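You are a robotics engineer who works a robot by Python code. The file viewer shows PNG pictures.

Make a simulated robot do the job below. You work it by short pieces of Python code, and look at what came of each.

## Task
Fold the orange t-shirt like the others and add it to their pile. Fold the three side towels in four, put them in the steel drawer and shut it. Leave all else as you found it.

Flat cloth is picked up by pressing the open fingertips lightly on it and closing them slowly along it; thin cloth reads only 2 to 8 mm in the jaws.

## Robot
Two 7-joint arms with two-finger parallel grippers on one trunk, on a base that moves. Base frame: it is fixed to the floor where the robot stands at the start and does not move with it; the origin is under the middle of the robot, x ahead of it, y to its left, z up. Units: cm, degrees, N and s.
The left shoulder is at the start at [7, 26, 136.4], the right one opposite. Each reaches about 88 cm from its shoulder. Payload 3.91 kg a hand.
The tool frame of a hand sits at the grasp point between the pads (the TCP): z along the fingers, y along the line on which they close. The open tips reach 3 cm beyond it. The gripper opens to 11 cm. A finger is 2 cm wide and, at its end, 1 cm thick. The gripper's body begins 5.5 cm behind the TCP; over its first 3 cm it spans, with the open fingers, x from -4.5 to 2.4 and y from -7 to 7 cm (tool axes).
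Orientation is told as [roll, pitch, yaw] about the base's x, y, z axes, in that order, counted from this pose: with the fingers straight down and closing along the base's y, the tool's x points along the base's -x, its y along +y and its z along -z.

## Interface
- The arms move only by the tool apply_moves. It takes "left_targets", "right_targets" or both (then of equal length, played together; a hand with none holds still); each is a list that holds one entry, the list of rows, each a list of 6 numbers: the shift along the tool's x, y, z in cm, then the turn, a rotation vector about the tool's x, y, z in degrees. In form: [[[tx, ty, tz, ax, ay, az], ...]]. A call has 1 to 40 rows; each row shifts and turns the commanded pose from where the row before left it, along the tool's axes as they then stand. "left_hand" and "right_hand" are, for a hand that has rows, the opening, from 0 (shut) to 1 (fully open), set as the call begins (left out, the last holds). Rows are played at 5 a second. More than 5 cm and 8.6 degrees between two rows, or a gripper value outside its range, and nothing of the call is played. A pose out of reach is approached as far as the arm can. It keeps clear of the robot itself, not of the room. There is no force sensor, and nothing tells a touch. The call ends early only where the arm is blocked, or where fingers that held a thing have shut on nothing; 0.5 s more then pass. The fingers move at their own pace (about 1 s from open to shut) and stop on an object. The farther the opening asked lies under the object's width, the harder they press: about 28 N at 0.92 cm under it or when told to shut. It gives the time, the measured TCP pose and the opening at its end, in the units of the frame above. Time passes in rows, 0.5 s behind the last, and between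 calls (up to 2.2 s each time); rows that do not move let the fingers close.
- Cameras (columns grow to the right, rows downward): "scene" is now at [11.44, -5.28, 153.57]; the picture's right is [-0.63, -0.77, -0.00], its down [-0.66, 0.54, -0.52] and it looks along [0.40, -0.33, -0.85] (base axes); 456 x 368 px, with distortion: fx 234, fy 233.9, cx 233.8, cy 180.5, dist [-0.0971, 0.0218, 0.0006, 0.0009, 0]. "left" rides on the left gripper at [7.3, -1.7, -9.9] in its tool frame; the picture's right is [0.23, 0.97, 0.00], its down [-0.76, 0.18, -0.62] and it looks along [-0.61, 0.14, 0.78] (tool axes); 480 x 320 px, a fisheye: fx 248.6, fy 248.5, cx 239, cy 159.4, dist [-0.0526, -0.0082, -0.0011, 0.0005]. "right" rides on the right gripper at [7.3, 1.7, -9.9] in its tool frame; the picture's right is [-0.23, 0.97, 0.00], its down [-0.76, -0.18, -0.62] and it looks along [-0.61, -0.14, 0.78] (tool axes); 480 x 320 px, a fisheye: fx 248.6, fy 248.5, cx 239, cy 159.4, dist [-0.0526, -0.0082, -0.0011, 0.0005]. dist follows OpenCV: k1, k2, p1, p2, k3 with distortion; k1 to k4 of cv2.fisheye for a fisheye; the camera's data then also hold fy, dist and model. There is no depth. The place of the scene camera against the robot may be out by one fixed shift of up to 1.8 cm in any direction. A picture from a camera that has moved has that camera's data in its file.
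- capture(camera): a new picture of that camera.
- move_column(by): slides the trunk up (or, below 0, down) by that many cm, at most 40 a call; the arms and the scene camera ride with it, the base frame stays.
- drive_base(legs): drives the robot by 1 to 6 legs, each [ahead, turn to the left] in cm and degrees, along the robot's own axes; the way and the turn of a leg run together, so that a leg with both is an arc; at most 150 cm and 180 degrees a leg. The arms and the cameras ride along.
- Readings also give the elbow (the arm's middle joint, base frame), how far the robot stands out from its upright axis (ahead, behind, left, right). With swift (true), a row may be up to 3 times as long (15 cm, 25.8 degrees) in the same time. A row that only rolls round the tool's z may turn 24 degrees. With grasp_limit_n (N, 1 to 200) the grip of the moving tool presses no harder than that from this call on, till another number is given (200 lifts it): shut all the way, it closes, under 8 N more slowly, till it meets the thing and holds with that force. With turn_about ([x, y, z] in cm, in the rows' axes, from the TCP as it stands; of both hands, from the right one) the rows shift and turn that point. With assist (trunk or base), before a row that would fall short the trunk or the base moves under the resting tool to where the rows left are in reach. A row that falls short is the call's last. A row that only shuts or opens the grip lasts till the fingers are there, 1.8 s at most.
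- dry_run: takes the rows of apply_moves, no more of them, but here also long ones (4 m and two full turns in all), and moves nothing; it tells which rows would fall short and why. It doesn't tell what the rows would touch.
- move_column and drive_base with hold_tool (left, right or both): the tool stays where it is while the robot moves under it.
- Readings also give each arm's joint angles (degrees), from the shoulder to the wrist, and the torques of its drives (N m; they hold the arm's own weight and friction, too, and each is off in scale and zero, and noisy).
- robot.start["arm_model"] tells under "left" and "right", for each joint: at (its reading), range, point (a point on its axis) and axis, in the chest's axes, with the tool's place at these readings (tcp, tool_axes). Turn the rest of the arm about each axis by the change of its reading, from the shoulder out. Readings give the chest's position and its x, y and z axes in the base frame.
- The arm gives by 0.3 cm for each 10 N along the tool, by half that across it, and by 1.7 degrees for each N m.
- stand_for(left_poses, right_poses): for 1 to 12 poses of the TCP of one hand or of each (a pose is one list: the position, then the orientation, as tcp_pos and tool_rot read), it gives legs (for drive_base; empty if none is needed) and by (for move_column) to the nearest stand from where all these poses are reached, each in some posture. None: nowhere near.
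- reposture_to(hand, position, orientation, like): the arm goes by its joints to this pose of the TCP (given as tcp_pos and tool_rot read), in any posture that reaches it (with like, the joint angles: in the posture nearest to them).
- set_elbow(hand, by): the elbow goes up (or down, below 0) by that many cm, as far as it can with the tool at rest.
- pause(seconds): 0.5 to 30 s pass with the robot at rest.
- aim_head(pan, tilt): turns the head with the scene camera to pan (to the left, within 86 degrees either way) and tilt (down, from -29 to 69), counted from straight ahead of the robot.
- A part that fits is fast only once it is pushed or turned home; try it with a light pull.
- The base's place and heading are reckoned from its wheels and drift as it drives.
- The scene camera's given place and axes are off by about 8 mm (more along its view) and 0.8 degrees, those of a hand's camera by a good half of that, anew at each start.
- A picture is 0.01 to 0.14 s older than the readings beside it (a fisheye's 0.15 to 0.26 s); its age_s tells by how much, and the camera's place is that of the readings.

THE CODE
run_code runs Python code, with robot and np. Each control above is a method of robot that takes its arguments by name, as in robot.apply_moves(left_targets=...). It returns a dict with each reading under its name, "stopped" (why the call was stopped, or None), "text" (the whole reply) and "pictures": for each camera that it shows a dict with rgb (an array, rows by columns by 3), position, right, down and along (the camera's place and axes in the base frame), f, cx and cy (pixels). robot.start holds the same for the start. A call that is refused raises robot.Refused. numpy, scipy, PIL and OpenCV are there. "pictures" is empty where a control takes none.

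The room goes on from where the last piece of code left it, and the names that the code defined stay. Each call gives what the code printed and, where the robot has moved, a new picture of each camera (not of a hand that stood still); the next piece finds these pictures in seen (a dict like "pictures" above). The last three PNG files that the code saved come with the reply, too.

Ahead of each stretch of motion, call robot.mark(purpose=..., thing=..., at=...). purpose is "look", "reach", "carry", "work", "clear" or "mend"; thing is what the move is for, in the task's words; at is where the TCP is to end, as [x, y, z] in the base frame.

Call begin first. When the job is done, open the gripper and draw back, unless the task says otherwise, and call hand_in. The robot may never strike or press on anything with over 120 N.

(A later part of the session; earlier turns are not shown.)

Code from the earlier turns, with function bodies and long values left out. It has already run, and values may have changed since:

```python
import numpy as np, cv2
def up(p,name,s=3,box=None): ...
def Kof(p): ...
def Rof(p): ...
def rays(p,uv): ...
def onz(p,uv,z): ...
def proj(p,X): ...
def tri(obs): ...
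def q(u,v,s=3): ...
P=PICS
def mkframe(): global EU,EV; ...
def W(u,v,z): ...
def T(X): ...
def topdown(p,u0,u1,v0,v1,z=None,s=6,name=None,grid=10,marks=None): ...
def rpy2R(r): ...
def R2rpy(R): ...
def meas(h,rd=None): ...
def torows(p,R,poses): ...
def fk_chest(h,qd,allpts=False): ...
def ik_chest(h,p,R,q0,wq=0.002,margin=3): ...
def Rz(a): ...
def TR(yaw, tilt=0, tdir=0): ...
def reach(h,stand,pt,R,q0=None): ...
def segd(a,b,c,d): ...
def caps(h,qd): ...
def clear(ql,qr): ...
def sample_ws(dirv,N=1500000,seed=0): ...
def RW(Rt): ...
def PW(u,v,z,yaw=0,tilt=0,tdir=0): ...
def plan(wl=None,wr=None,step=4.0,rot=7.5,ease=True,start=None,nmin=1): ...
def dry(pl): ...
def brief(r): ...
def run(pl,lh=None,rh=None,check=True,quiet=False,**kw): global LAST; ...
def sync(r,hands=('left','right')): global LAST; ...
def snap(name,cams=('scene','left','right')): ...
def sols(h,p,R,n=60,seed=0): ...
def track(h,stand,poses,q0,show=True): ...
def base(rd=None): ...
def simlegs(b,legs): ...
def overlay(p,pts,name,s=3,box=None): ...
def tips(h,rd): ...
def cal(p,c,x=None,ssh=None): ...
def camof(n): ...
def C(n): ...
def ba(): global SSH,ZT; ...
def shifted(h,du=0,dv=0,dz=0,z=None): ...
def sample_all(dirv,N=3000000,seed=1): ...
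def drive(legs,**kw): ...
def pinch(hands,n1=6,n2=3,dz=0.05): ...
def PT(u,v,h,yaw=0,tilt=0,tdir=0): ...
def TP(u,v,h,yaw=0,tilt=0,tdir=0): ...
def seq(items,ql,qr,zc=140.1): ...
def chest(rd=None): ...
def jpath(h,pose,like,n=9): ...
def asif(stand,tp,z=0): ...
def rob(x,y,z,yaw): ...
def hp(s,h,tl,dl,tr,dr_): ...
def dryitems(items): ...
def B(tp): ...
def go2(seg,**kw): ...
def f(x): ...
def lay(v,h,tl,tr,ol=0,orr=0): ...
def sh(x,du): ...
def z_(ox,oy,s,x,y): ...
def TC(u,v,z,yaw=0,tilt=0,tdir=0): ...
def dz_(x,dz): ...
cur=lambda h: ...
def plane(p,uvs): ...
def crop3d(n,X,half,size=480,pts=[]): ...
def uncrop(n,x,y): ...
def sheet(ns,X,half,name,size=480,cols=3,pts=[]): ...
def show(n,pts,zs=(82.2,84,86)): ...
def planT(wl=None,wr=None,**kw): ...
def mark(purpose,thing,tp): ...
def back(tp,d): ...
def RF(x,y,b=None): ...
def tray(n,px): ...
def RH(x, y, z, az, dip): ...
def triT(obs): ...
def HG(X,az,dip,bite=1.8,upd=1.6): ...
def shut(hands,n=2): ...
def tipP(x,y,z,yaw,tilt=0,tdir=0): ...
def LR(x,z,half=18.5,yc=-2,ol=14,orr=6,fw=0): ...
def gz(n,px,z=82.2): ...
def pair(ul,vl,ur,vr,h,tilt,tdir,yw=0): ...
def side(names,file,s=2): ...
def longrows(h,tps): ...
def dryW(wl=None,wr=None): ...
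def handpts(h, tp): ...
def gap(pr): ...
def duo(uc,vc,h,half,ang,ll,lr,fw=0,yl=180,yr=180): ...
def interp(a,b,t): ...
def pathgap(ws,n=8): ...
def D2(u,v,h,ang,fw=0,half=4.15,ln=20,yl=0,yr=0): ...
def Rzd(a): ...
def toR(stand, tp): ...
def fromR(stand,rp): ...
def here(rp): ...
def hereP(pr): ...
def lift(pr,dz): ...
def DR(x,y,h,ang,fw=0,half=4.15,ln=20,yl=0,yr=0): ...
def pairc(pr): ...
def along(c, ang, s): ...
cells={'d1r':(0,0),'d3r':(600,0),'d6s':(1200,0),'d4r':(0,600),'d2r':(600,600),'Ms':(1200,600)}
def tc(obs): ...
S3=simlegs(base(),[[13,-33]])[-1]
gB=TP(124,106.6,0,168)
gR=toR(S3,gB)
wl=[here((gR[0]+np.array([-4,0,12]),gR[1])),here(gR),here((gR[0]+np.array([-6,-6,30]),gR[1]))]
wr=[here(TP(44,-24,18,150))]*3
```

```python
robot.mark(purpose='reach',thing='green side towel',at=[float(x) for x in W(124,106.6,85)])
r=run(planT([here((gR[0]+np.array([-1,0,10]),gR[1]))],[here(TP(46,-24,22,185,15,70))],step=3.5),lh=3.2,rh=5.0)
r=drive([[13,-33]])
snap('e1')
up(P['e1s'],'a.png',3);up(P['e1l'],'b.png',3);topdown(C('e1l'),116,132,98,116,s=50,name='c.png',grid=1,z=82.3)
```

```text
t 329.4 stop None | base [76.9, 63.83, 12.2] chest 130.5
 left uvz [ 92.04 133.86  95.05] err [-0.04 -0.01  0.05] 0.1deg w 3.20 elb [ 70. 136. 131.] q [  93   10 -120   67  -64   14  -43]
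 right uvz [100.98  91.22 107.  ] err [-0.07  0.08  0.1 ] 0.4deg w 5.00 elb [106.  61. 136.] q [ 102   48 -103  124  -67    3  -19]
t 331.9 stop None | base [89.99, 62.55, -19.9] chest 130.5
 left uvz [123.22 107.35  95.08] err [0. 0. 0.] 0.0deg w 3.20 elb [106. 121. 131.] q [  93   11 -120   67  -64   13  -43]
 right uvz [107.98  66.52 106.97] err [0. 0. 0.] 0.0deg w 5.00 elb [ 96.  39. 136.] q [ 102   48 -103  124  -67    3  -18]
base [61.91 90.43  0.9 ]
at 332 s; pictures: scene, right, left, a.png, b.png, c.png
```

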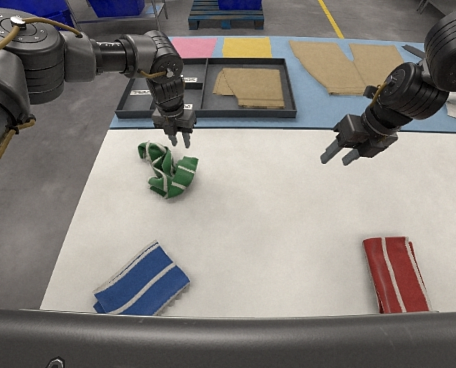

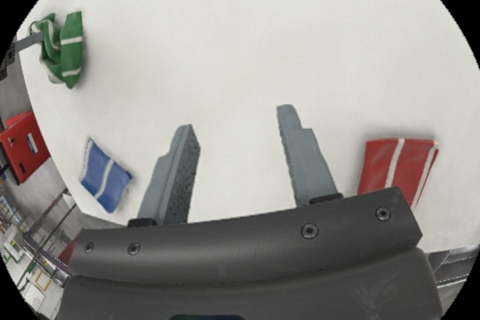

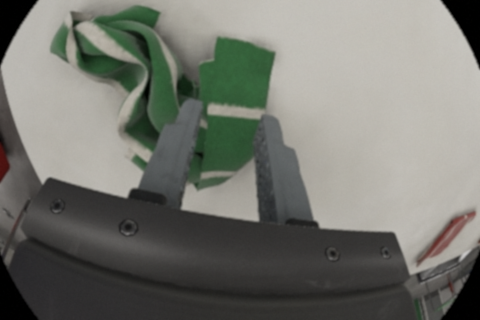

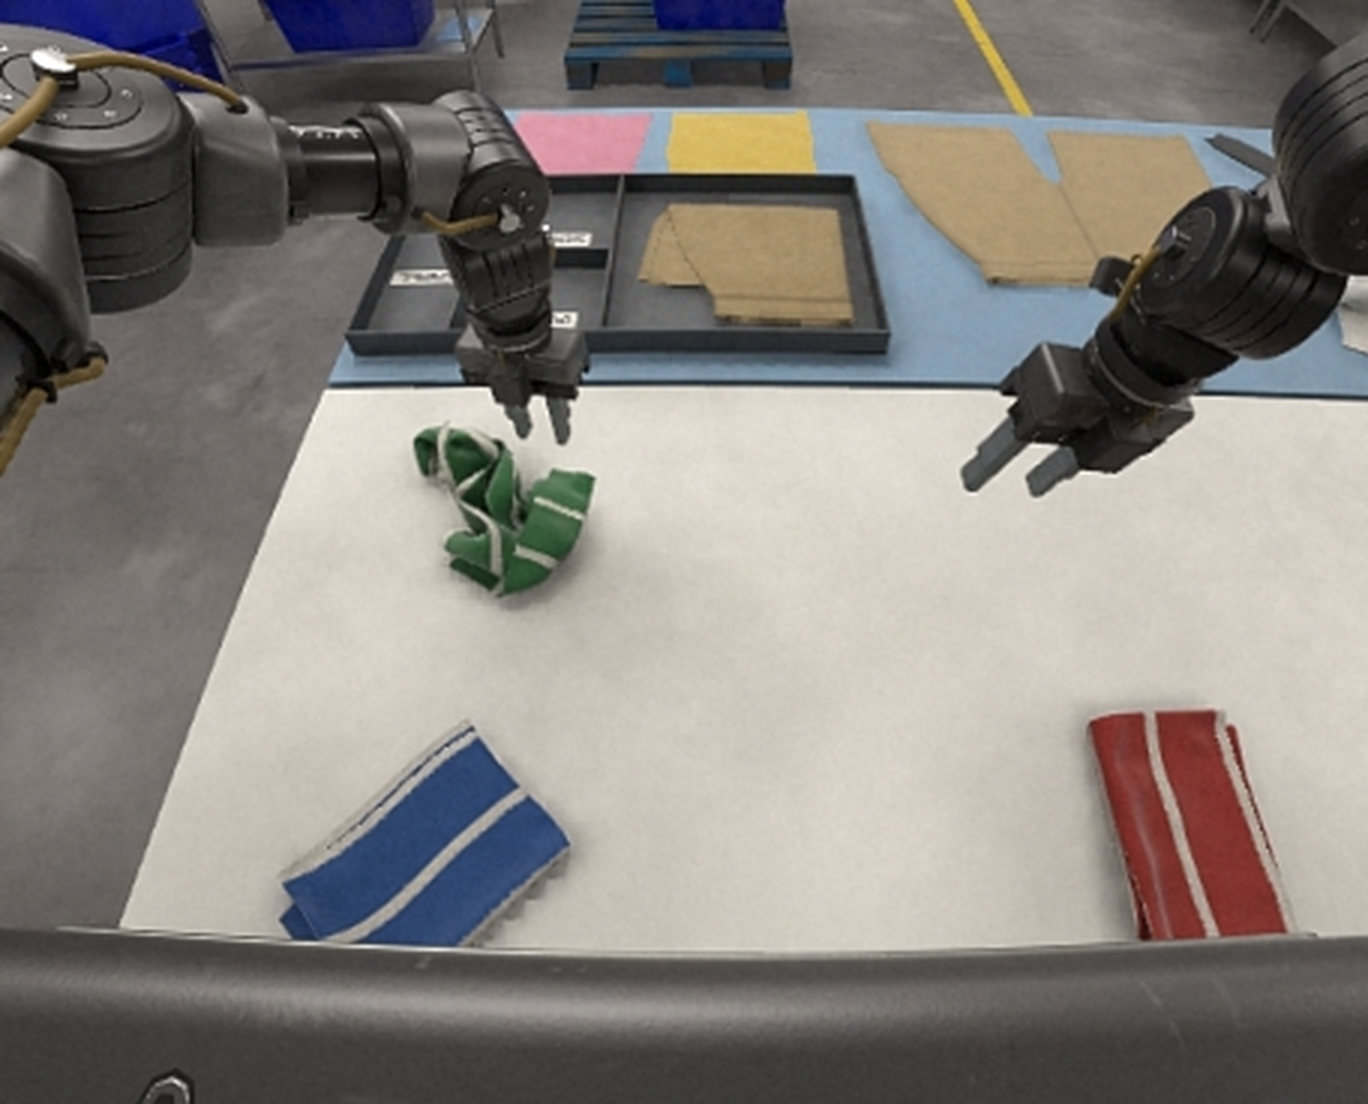

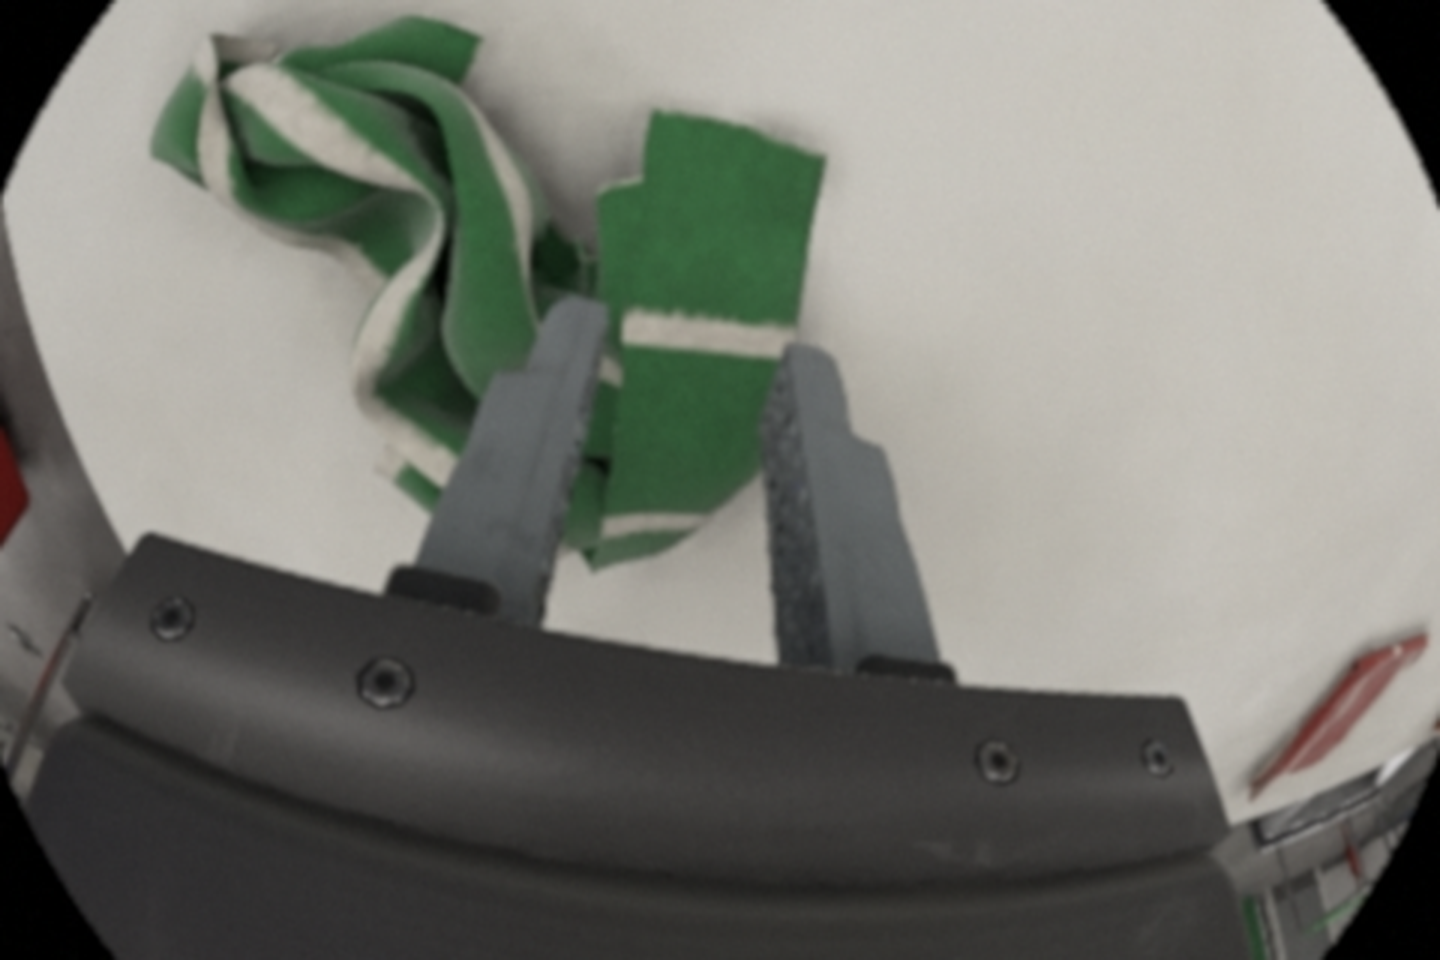

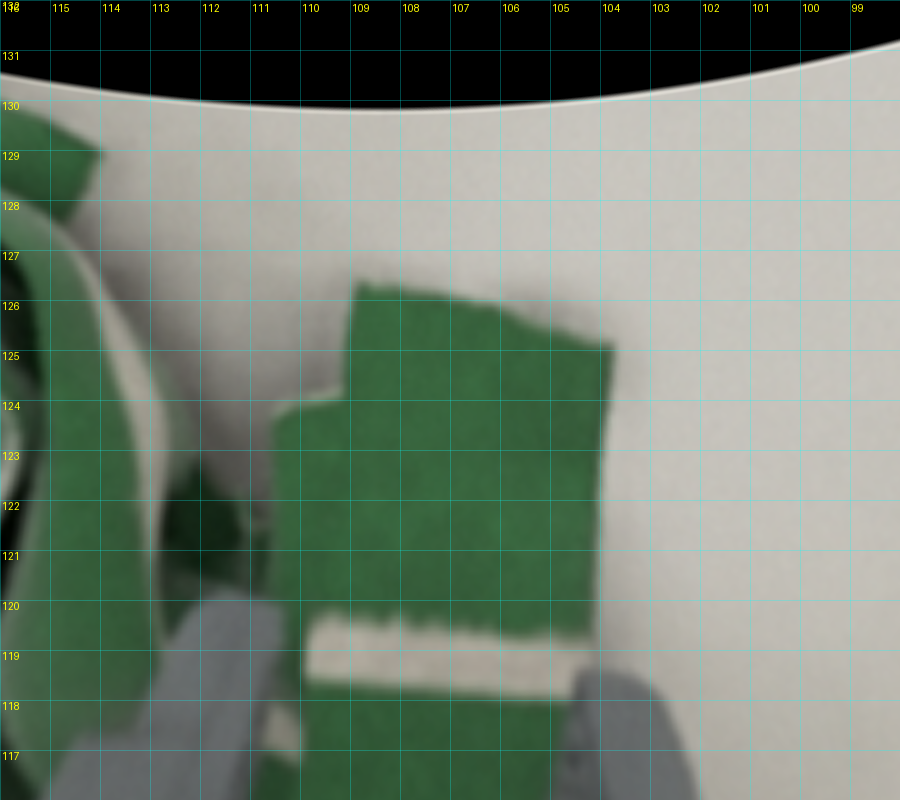

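```python
g=TP(125.05,107.45,0.05,163)
mark('reach','green side towel',g)
r=run(planT([(g[0]+np.array([0,0,2.2]),g[1]),g],None,step=2.2),lh=4.2)
snap('e2',['left'])
r=pinch(['left'])
snap('e3',['left','scene'])
up(P['e2l'],'a.png',6,box=(120,20,360,200));up(P['e3l'],'b.png',6,box=(120,20,360,200))
```

```text
t 333.5 stop None | base [89.98, 62.55, -19.9] chest 130.5
 left uvz [125.05 107.38  85.29] err [-0.   -0.07  0.24] 0.2deg w 4.22 elb [106. 116. 123.] q [  82    3 -127   46  -56   18  -56]
 right uvz [107.92  66.5  107.01] err [-0.06 -0.02  0.04] 0.1deg w 5.00 elb [ 96.  39. 136.] q [ 102   48 -103  124  -67    3  -19]
t 337.3 stop None | base [89.98, 62.55, -19.9] chest 130.5
 left uvz [125.08 107.36  85.29] err [ 0.03 -0.09  0.24] 0.2deg w 0.78 elb [106. 116. 123.] q [  82    3 -127   46  -56   18  -56]
 right uvz [107.94  66.49 107.  ] err [-0.03 -0.02  0.03] 0.1deg w 5.00 elb [ 96.  39. 136.] q [ 102   48 -103  124  -67    3  -18]
t 338.0 stop None | base [89.98, 62.55, -19.9] chest 130.5
 left uvz [125.08 107.36  85.29] err [ 0.03 -0.09  0.19] 0.2deg w 0.78 elb [106. 116. 123.] q [  82    3 -127   46  -56   18  -56]
 right uvz [107.94  66.49 107.  ] err [-0.03 -0.02  0.03] 0.1deg w 5.00 elb [ 96.  39. 136.] q [ 102   48 -103  124  -67    3  -18]
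at 338 s; pictures: scene, left, a.png, b.png
```

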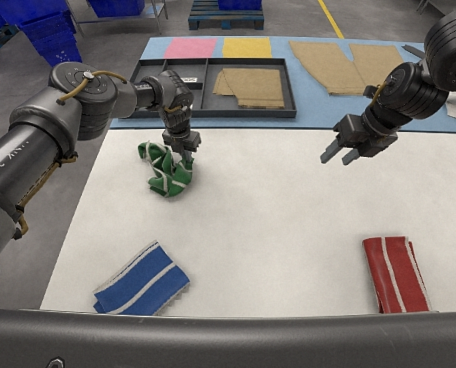

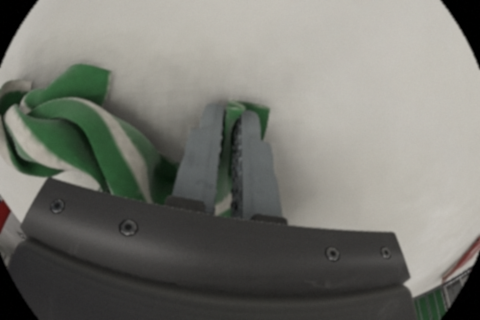

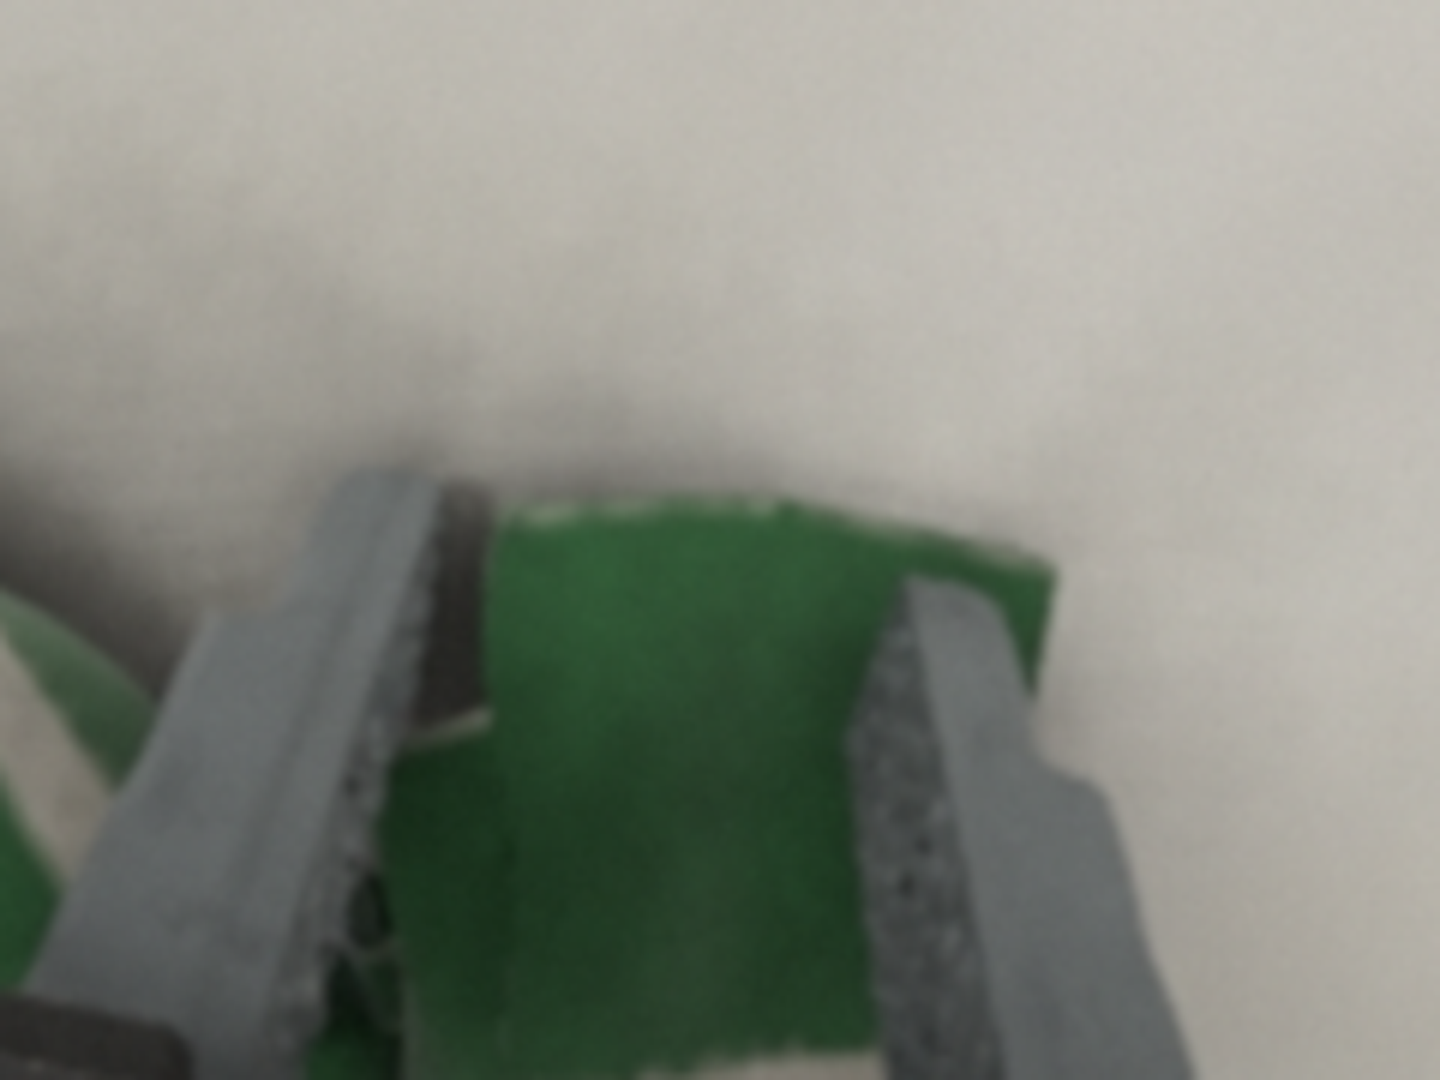

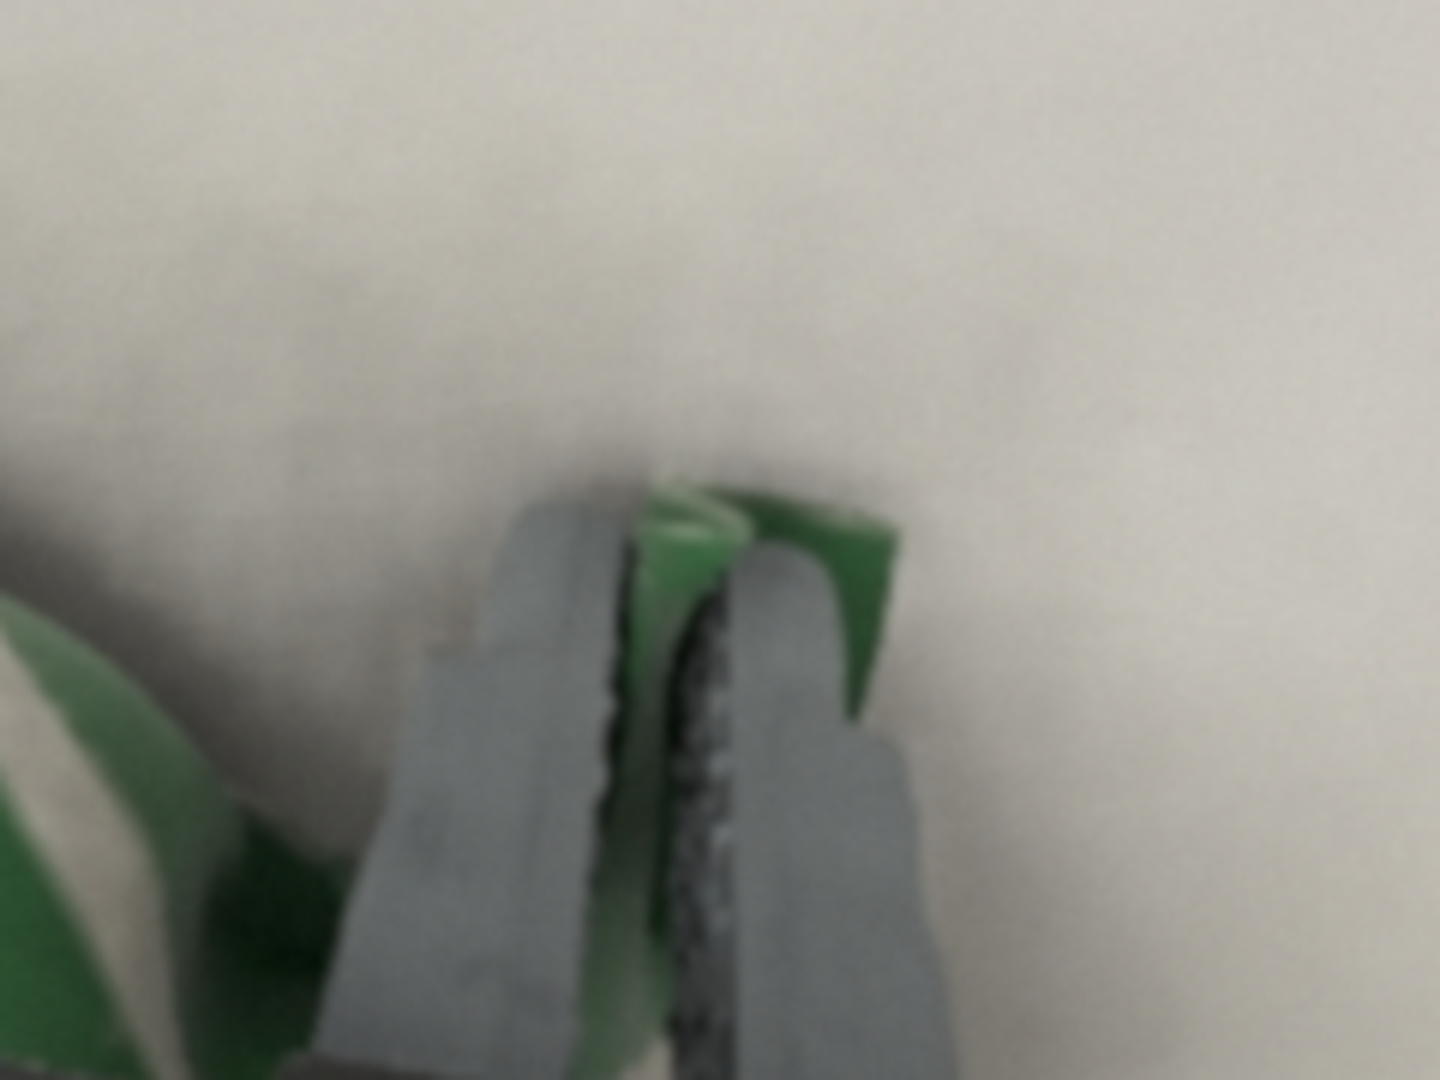

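```python
w=[here(TC(61.5,17,97,163)),here(TC(56,10,127,175))]
mark('carry','green side towel',w[-1])
r=run(planT(w,None,step=3.2))
if r['stopped'] is None:
    r=robot.move_column(by=12); sync(r)
snap('e4')
up(P['e4s'],'a.png',3);up(P['e4l'],'b.png',3);up(P['e4r'],'c.png',2)
```

```text
t 341.8 stop None | base [89.98, 62.55, -19.9] chest 130.5
 left uvz [117.73 101.33 127.04] err [-0.01  0.03  0.04] 0.2deg w 0.27 elb [ 98. 117. 154.] q [ 132    5 -122   79  -72   46  -25]
 right uvz [108.01  66.52 106.97] err [0.03 0.   0.  ] 0.1deg w 5.00 elb [ 96.  39. 136.] q [ 102   48 -103  124  -67    3  -19]
t 343.8 stop None | base [89.98, 62.55, -19.9] chest 142.5
 left uvz [117.81 101.3  138.95] err [0. 0. 0.] 0.0deg w 0.27 elb [ 98. 117. 166.] q [ 132    5 -122   79  -71   46  -24]
 right uvz [108.05  66.49 118.88] err [0. 0. 0.] 0.0deg w 5.00 elb [ 96.  39. 148.] q [ 102   48 -103  124  -67    3  -19]
at 344 s; pictures: scene, right, left, a.png, b.png, c.png
```

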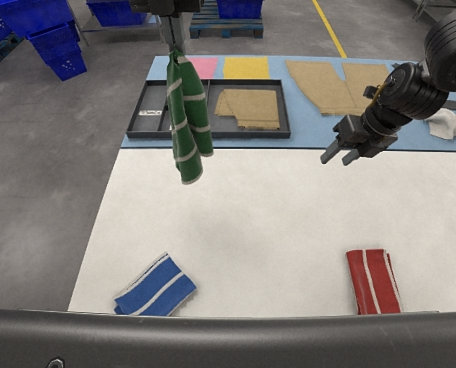

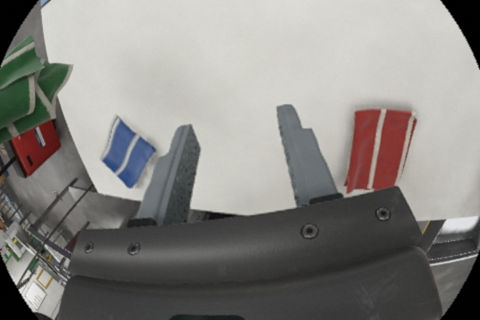

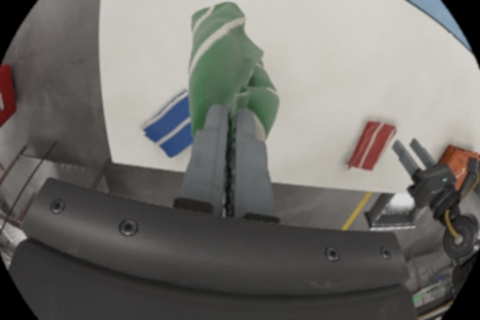

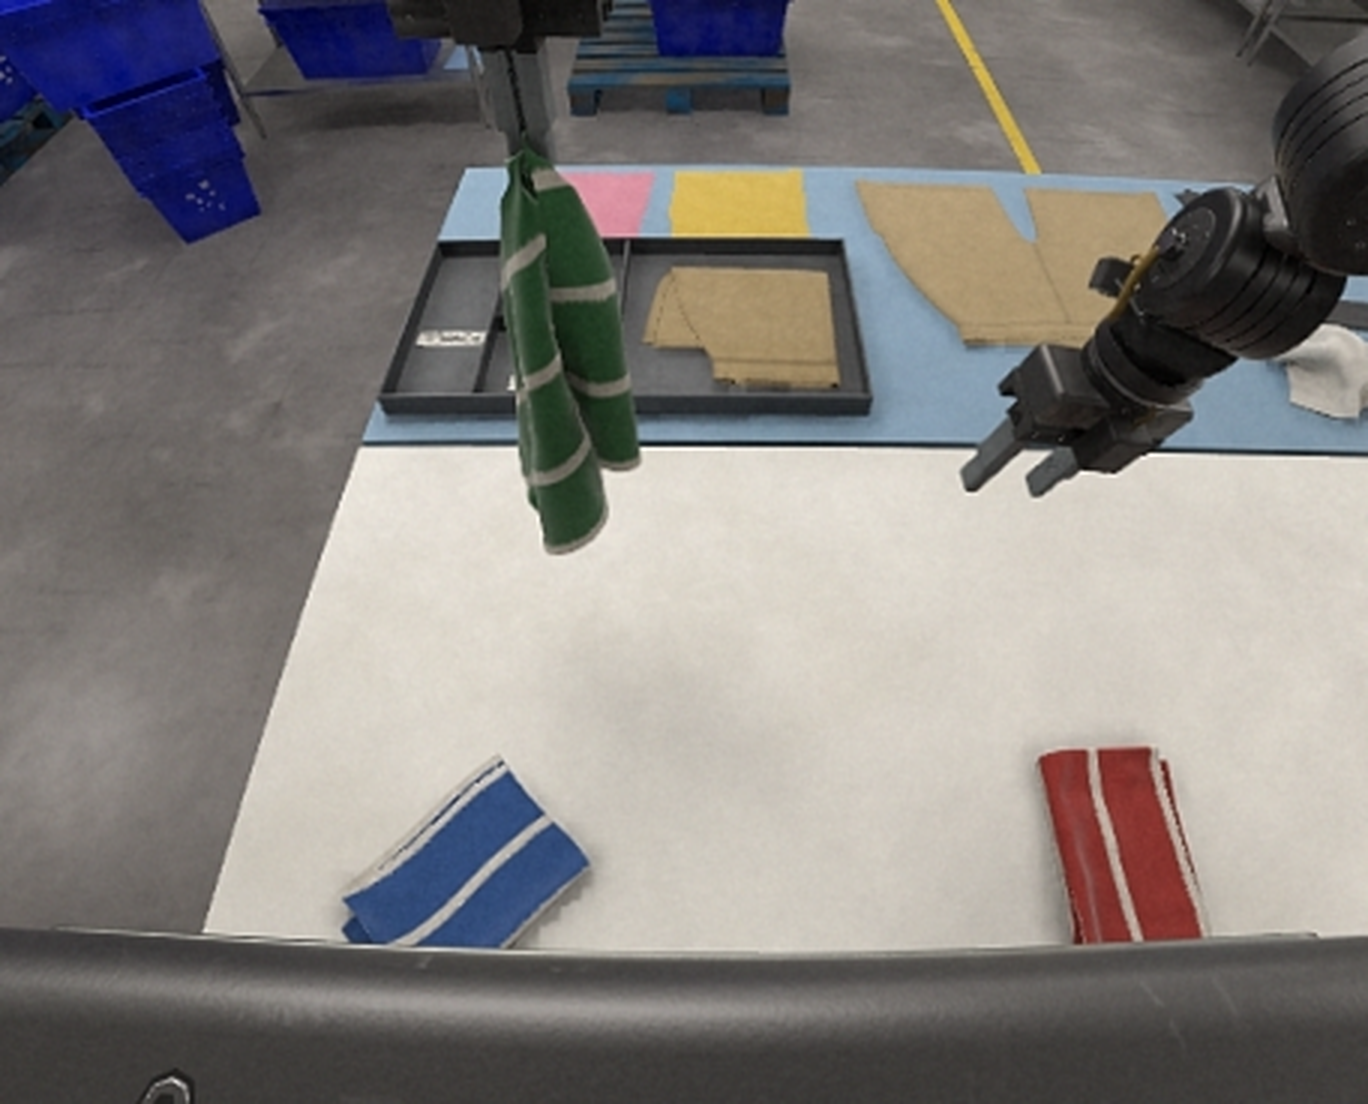

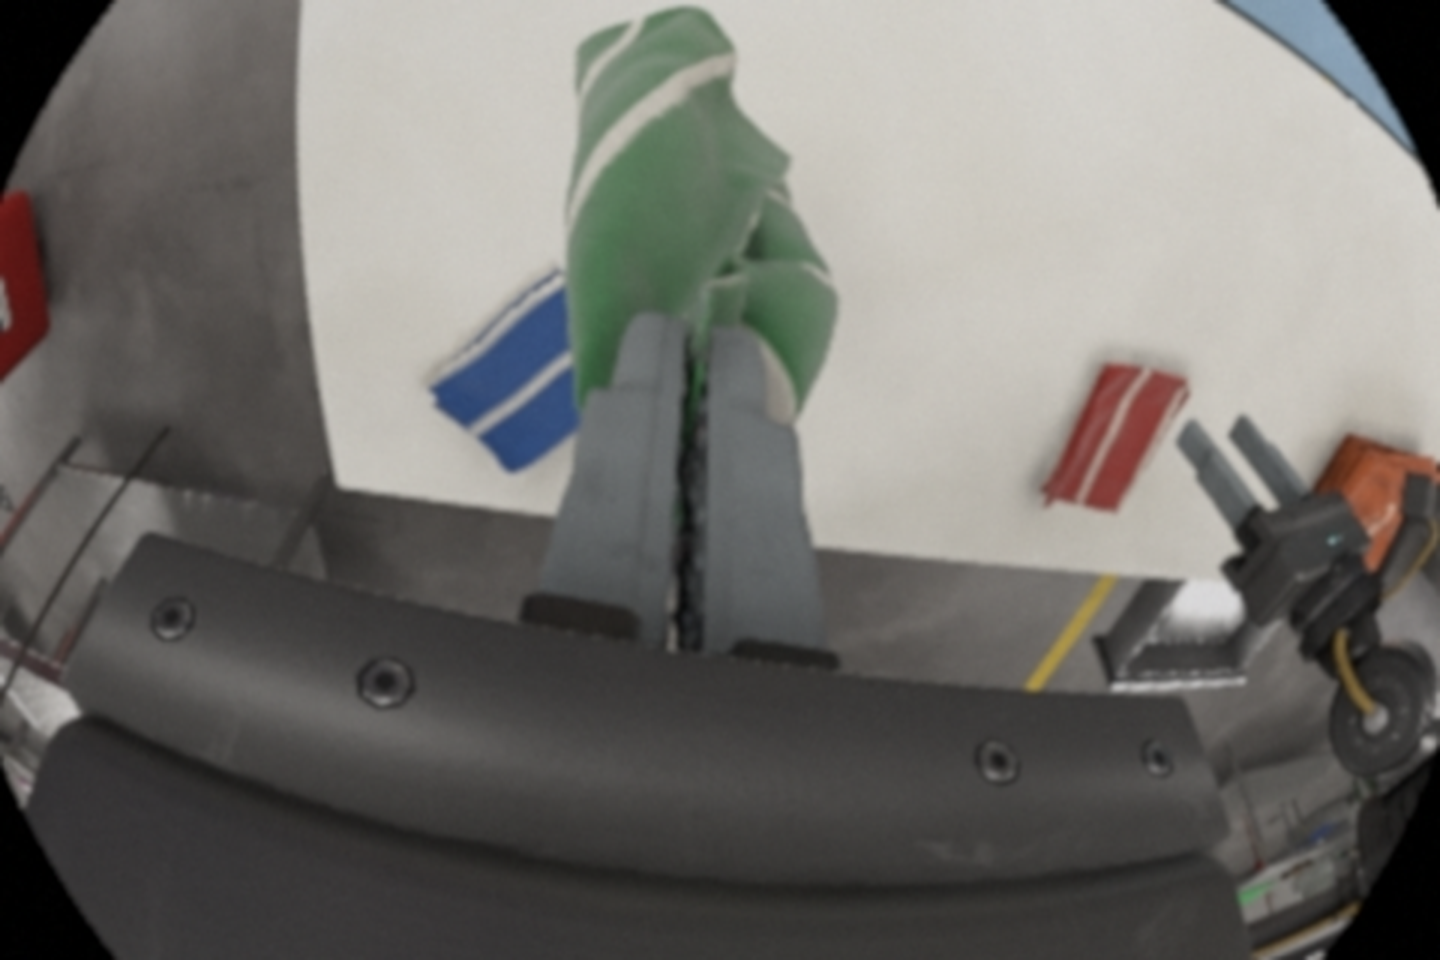

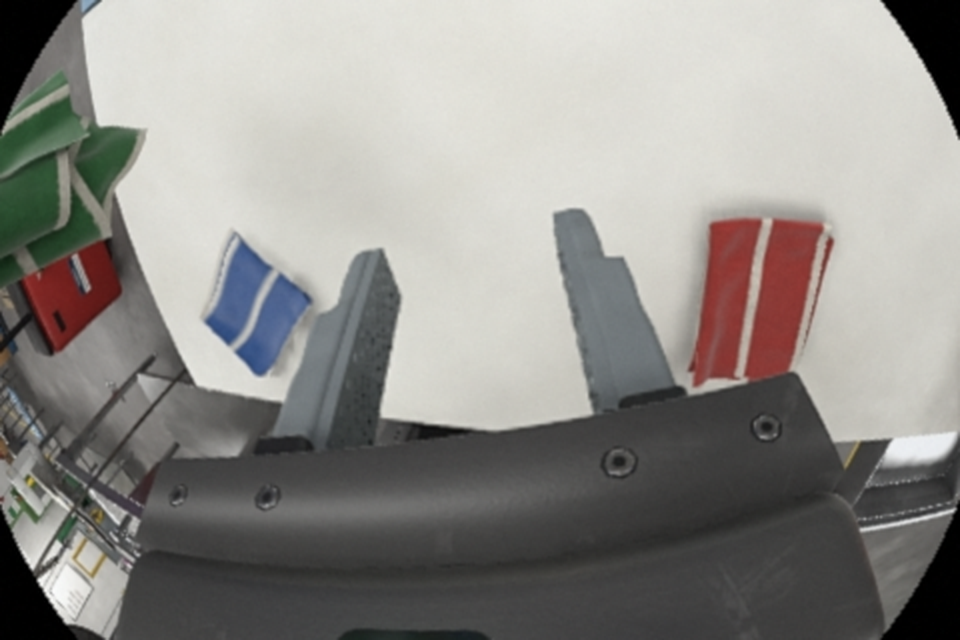

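```python
snap('e5')
up(P['e5r'],'a.png',11,box=(0,25,100,150));up(P['e5l'],'b.png',8,box=(170,0,310,150));up(P['e5s'],'c.png',8,box=(145,35,235,195))
for n in ['e5r','e5l','e5s']: print(n,T(np.array(C(n)['position'])).round(1))
```

```text
e5r [114.7  63.  128.7]
e5l [124.7 101.9 148. ]
e5s [ 75.5  90.  158.6]
at 344 s; pictures: a.png, b.png, c.png
```

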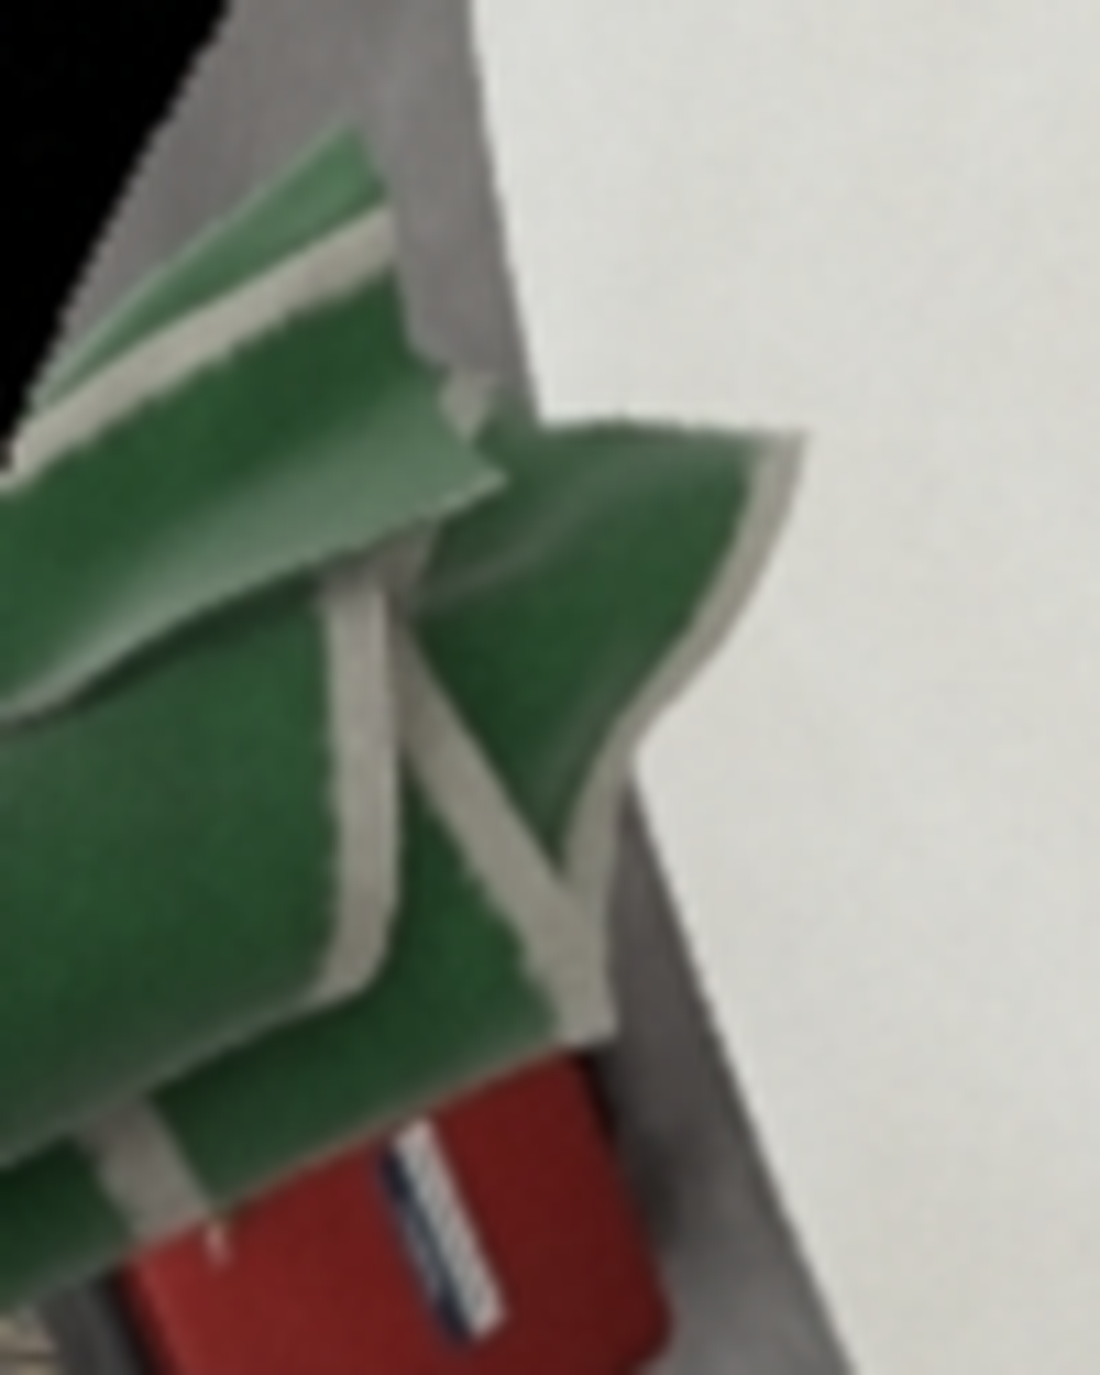

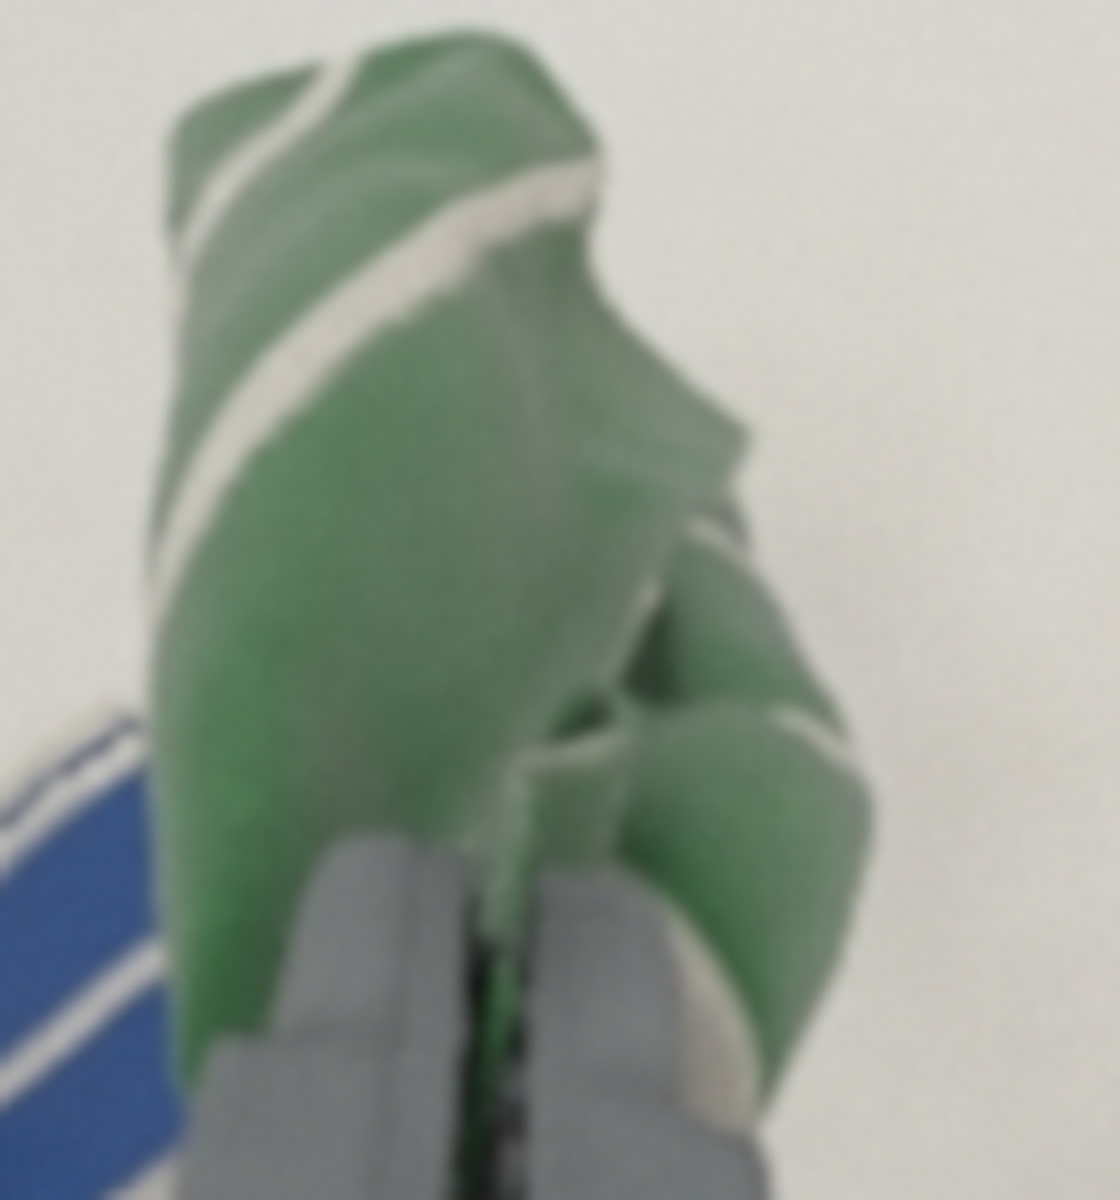

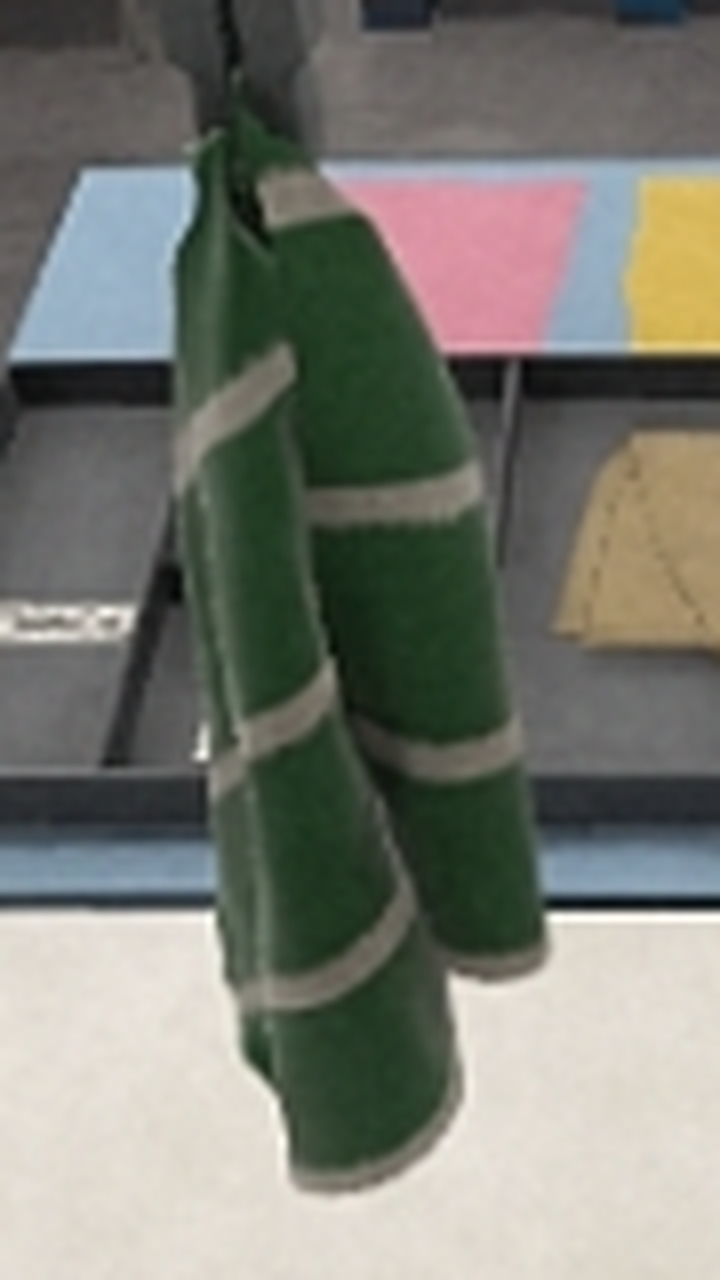

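```python
Cc,res=triT([('e5r',(505/11,25+480/11)),('e5l',(170+752/8,435/8))]);print(Cc.round(1),res)
tip=cur('left')[0]+np.array([0,0,-3]);print((Cc-tip).round(1),np.linalg.norm(Cc-tip))
for a,b in [((420,350),(590,268)),((392,235),(600,175)),((352,125),(480,30))]:
    X,res=triT([('e5r',(a[0]/11,25+a[1]/11)),('e5l',(170+b[0]/8,b[1]/8))]);print(X.round(1),res,(X-Cc).round(1),np.degrees(np.arctan2(*(X-Cc)[1::-1])).round())
o,d=tray('e5r',(0,25+720/11))
for v in (96,98,100): print((o+d*(v-o[1])/d[1]).round(1))
o,d=tray('e5r',(385/11,25+600/11))
for v in (96,98,100): print('white lobe',(o+d*(v-o[1])/d[1]).round(1))
X,res=triT([('e5r',(385/11,25+960/11)),('e5s',(145+500/8,35+980/8))]);print(X.round(1),res)
```

```text
[115.7  96.4 109.4] [0.02 0.02]
[ -2.1  -4.9 -26.5] 27.05971333941239
[118.4 100.1 108.4] [0.05 0.05] [ 2.7  3.7 -1.1] 54.0
[120.4 100.3 108.4] [0.06 0.06] [ 4.7  3.8 -1. ] 39.0
[123.  103.1 107.4] [0.09 0.09] [ 7.3  6.6 -2. ] 42.0
[116.4  96.  118.4]
[116.5  98.  117.8]
[116.6 100.  117.2]
white lobe [114.9  96.  112.1]
white lobe [114.9  98.  111.1]
white lobe [115.  100.  110.1]
[110.6  97.  113.4] [0.13 0.13]
at 344 s; pictures: none, as the robot has not moved
```

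```python
g=HG(Cc,65,10,bite=1.9,upd=1.4);pre=back(g,6.5)
mid=interp(cur('right'),back(g,14),0.75)
print(dryW(None,[mid,pre,g]))
mark('reach','green side towel',g)
r=run(planT(None,[mid,pre],step=3.2),rh=3.4)
snap('e6')
up(P['e6r'],'a.png',3);up(P['e6l'],'b.png',8,box=(170,0,340,150));up(P['e6s'],'c.png',6,box=(145,35,305,215))
```

```text
every row is in reach
t 347.8 stop None | base [89.98, 62.55, -19.9] chest 142.5
 left uvz [117.73 101.28 139.01] err [-0.08 -0.02  0.06] 0.0deg w 0.27 elb [ 98. 117. 166.] q [ 132    5 -122   79  -71   46  -24]
 right uvz [112.54  89.95 112.2 ] err [-0.06  0.07  0.09] 0.3deg w 3.40 elb [ 95.  45. 123.] q [  54   37  -94  109   10   -8 -125]
at 348 s; pictures: scene, right, a.png, b.png, c.png
```

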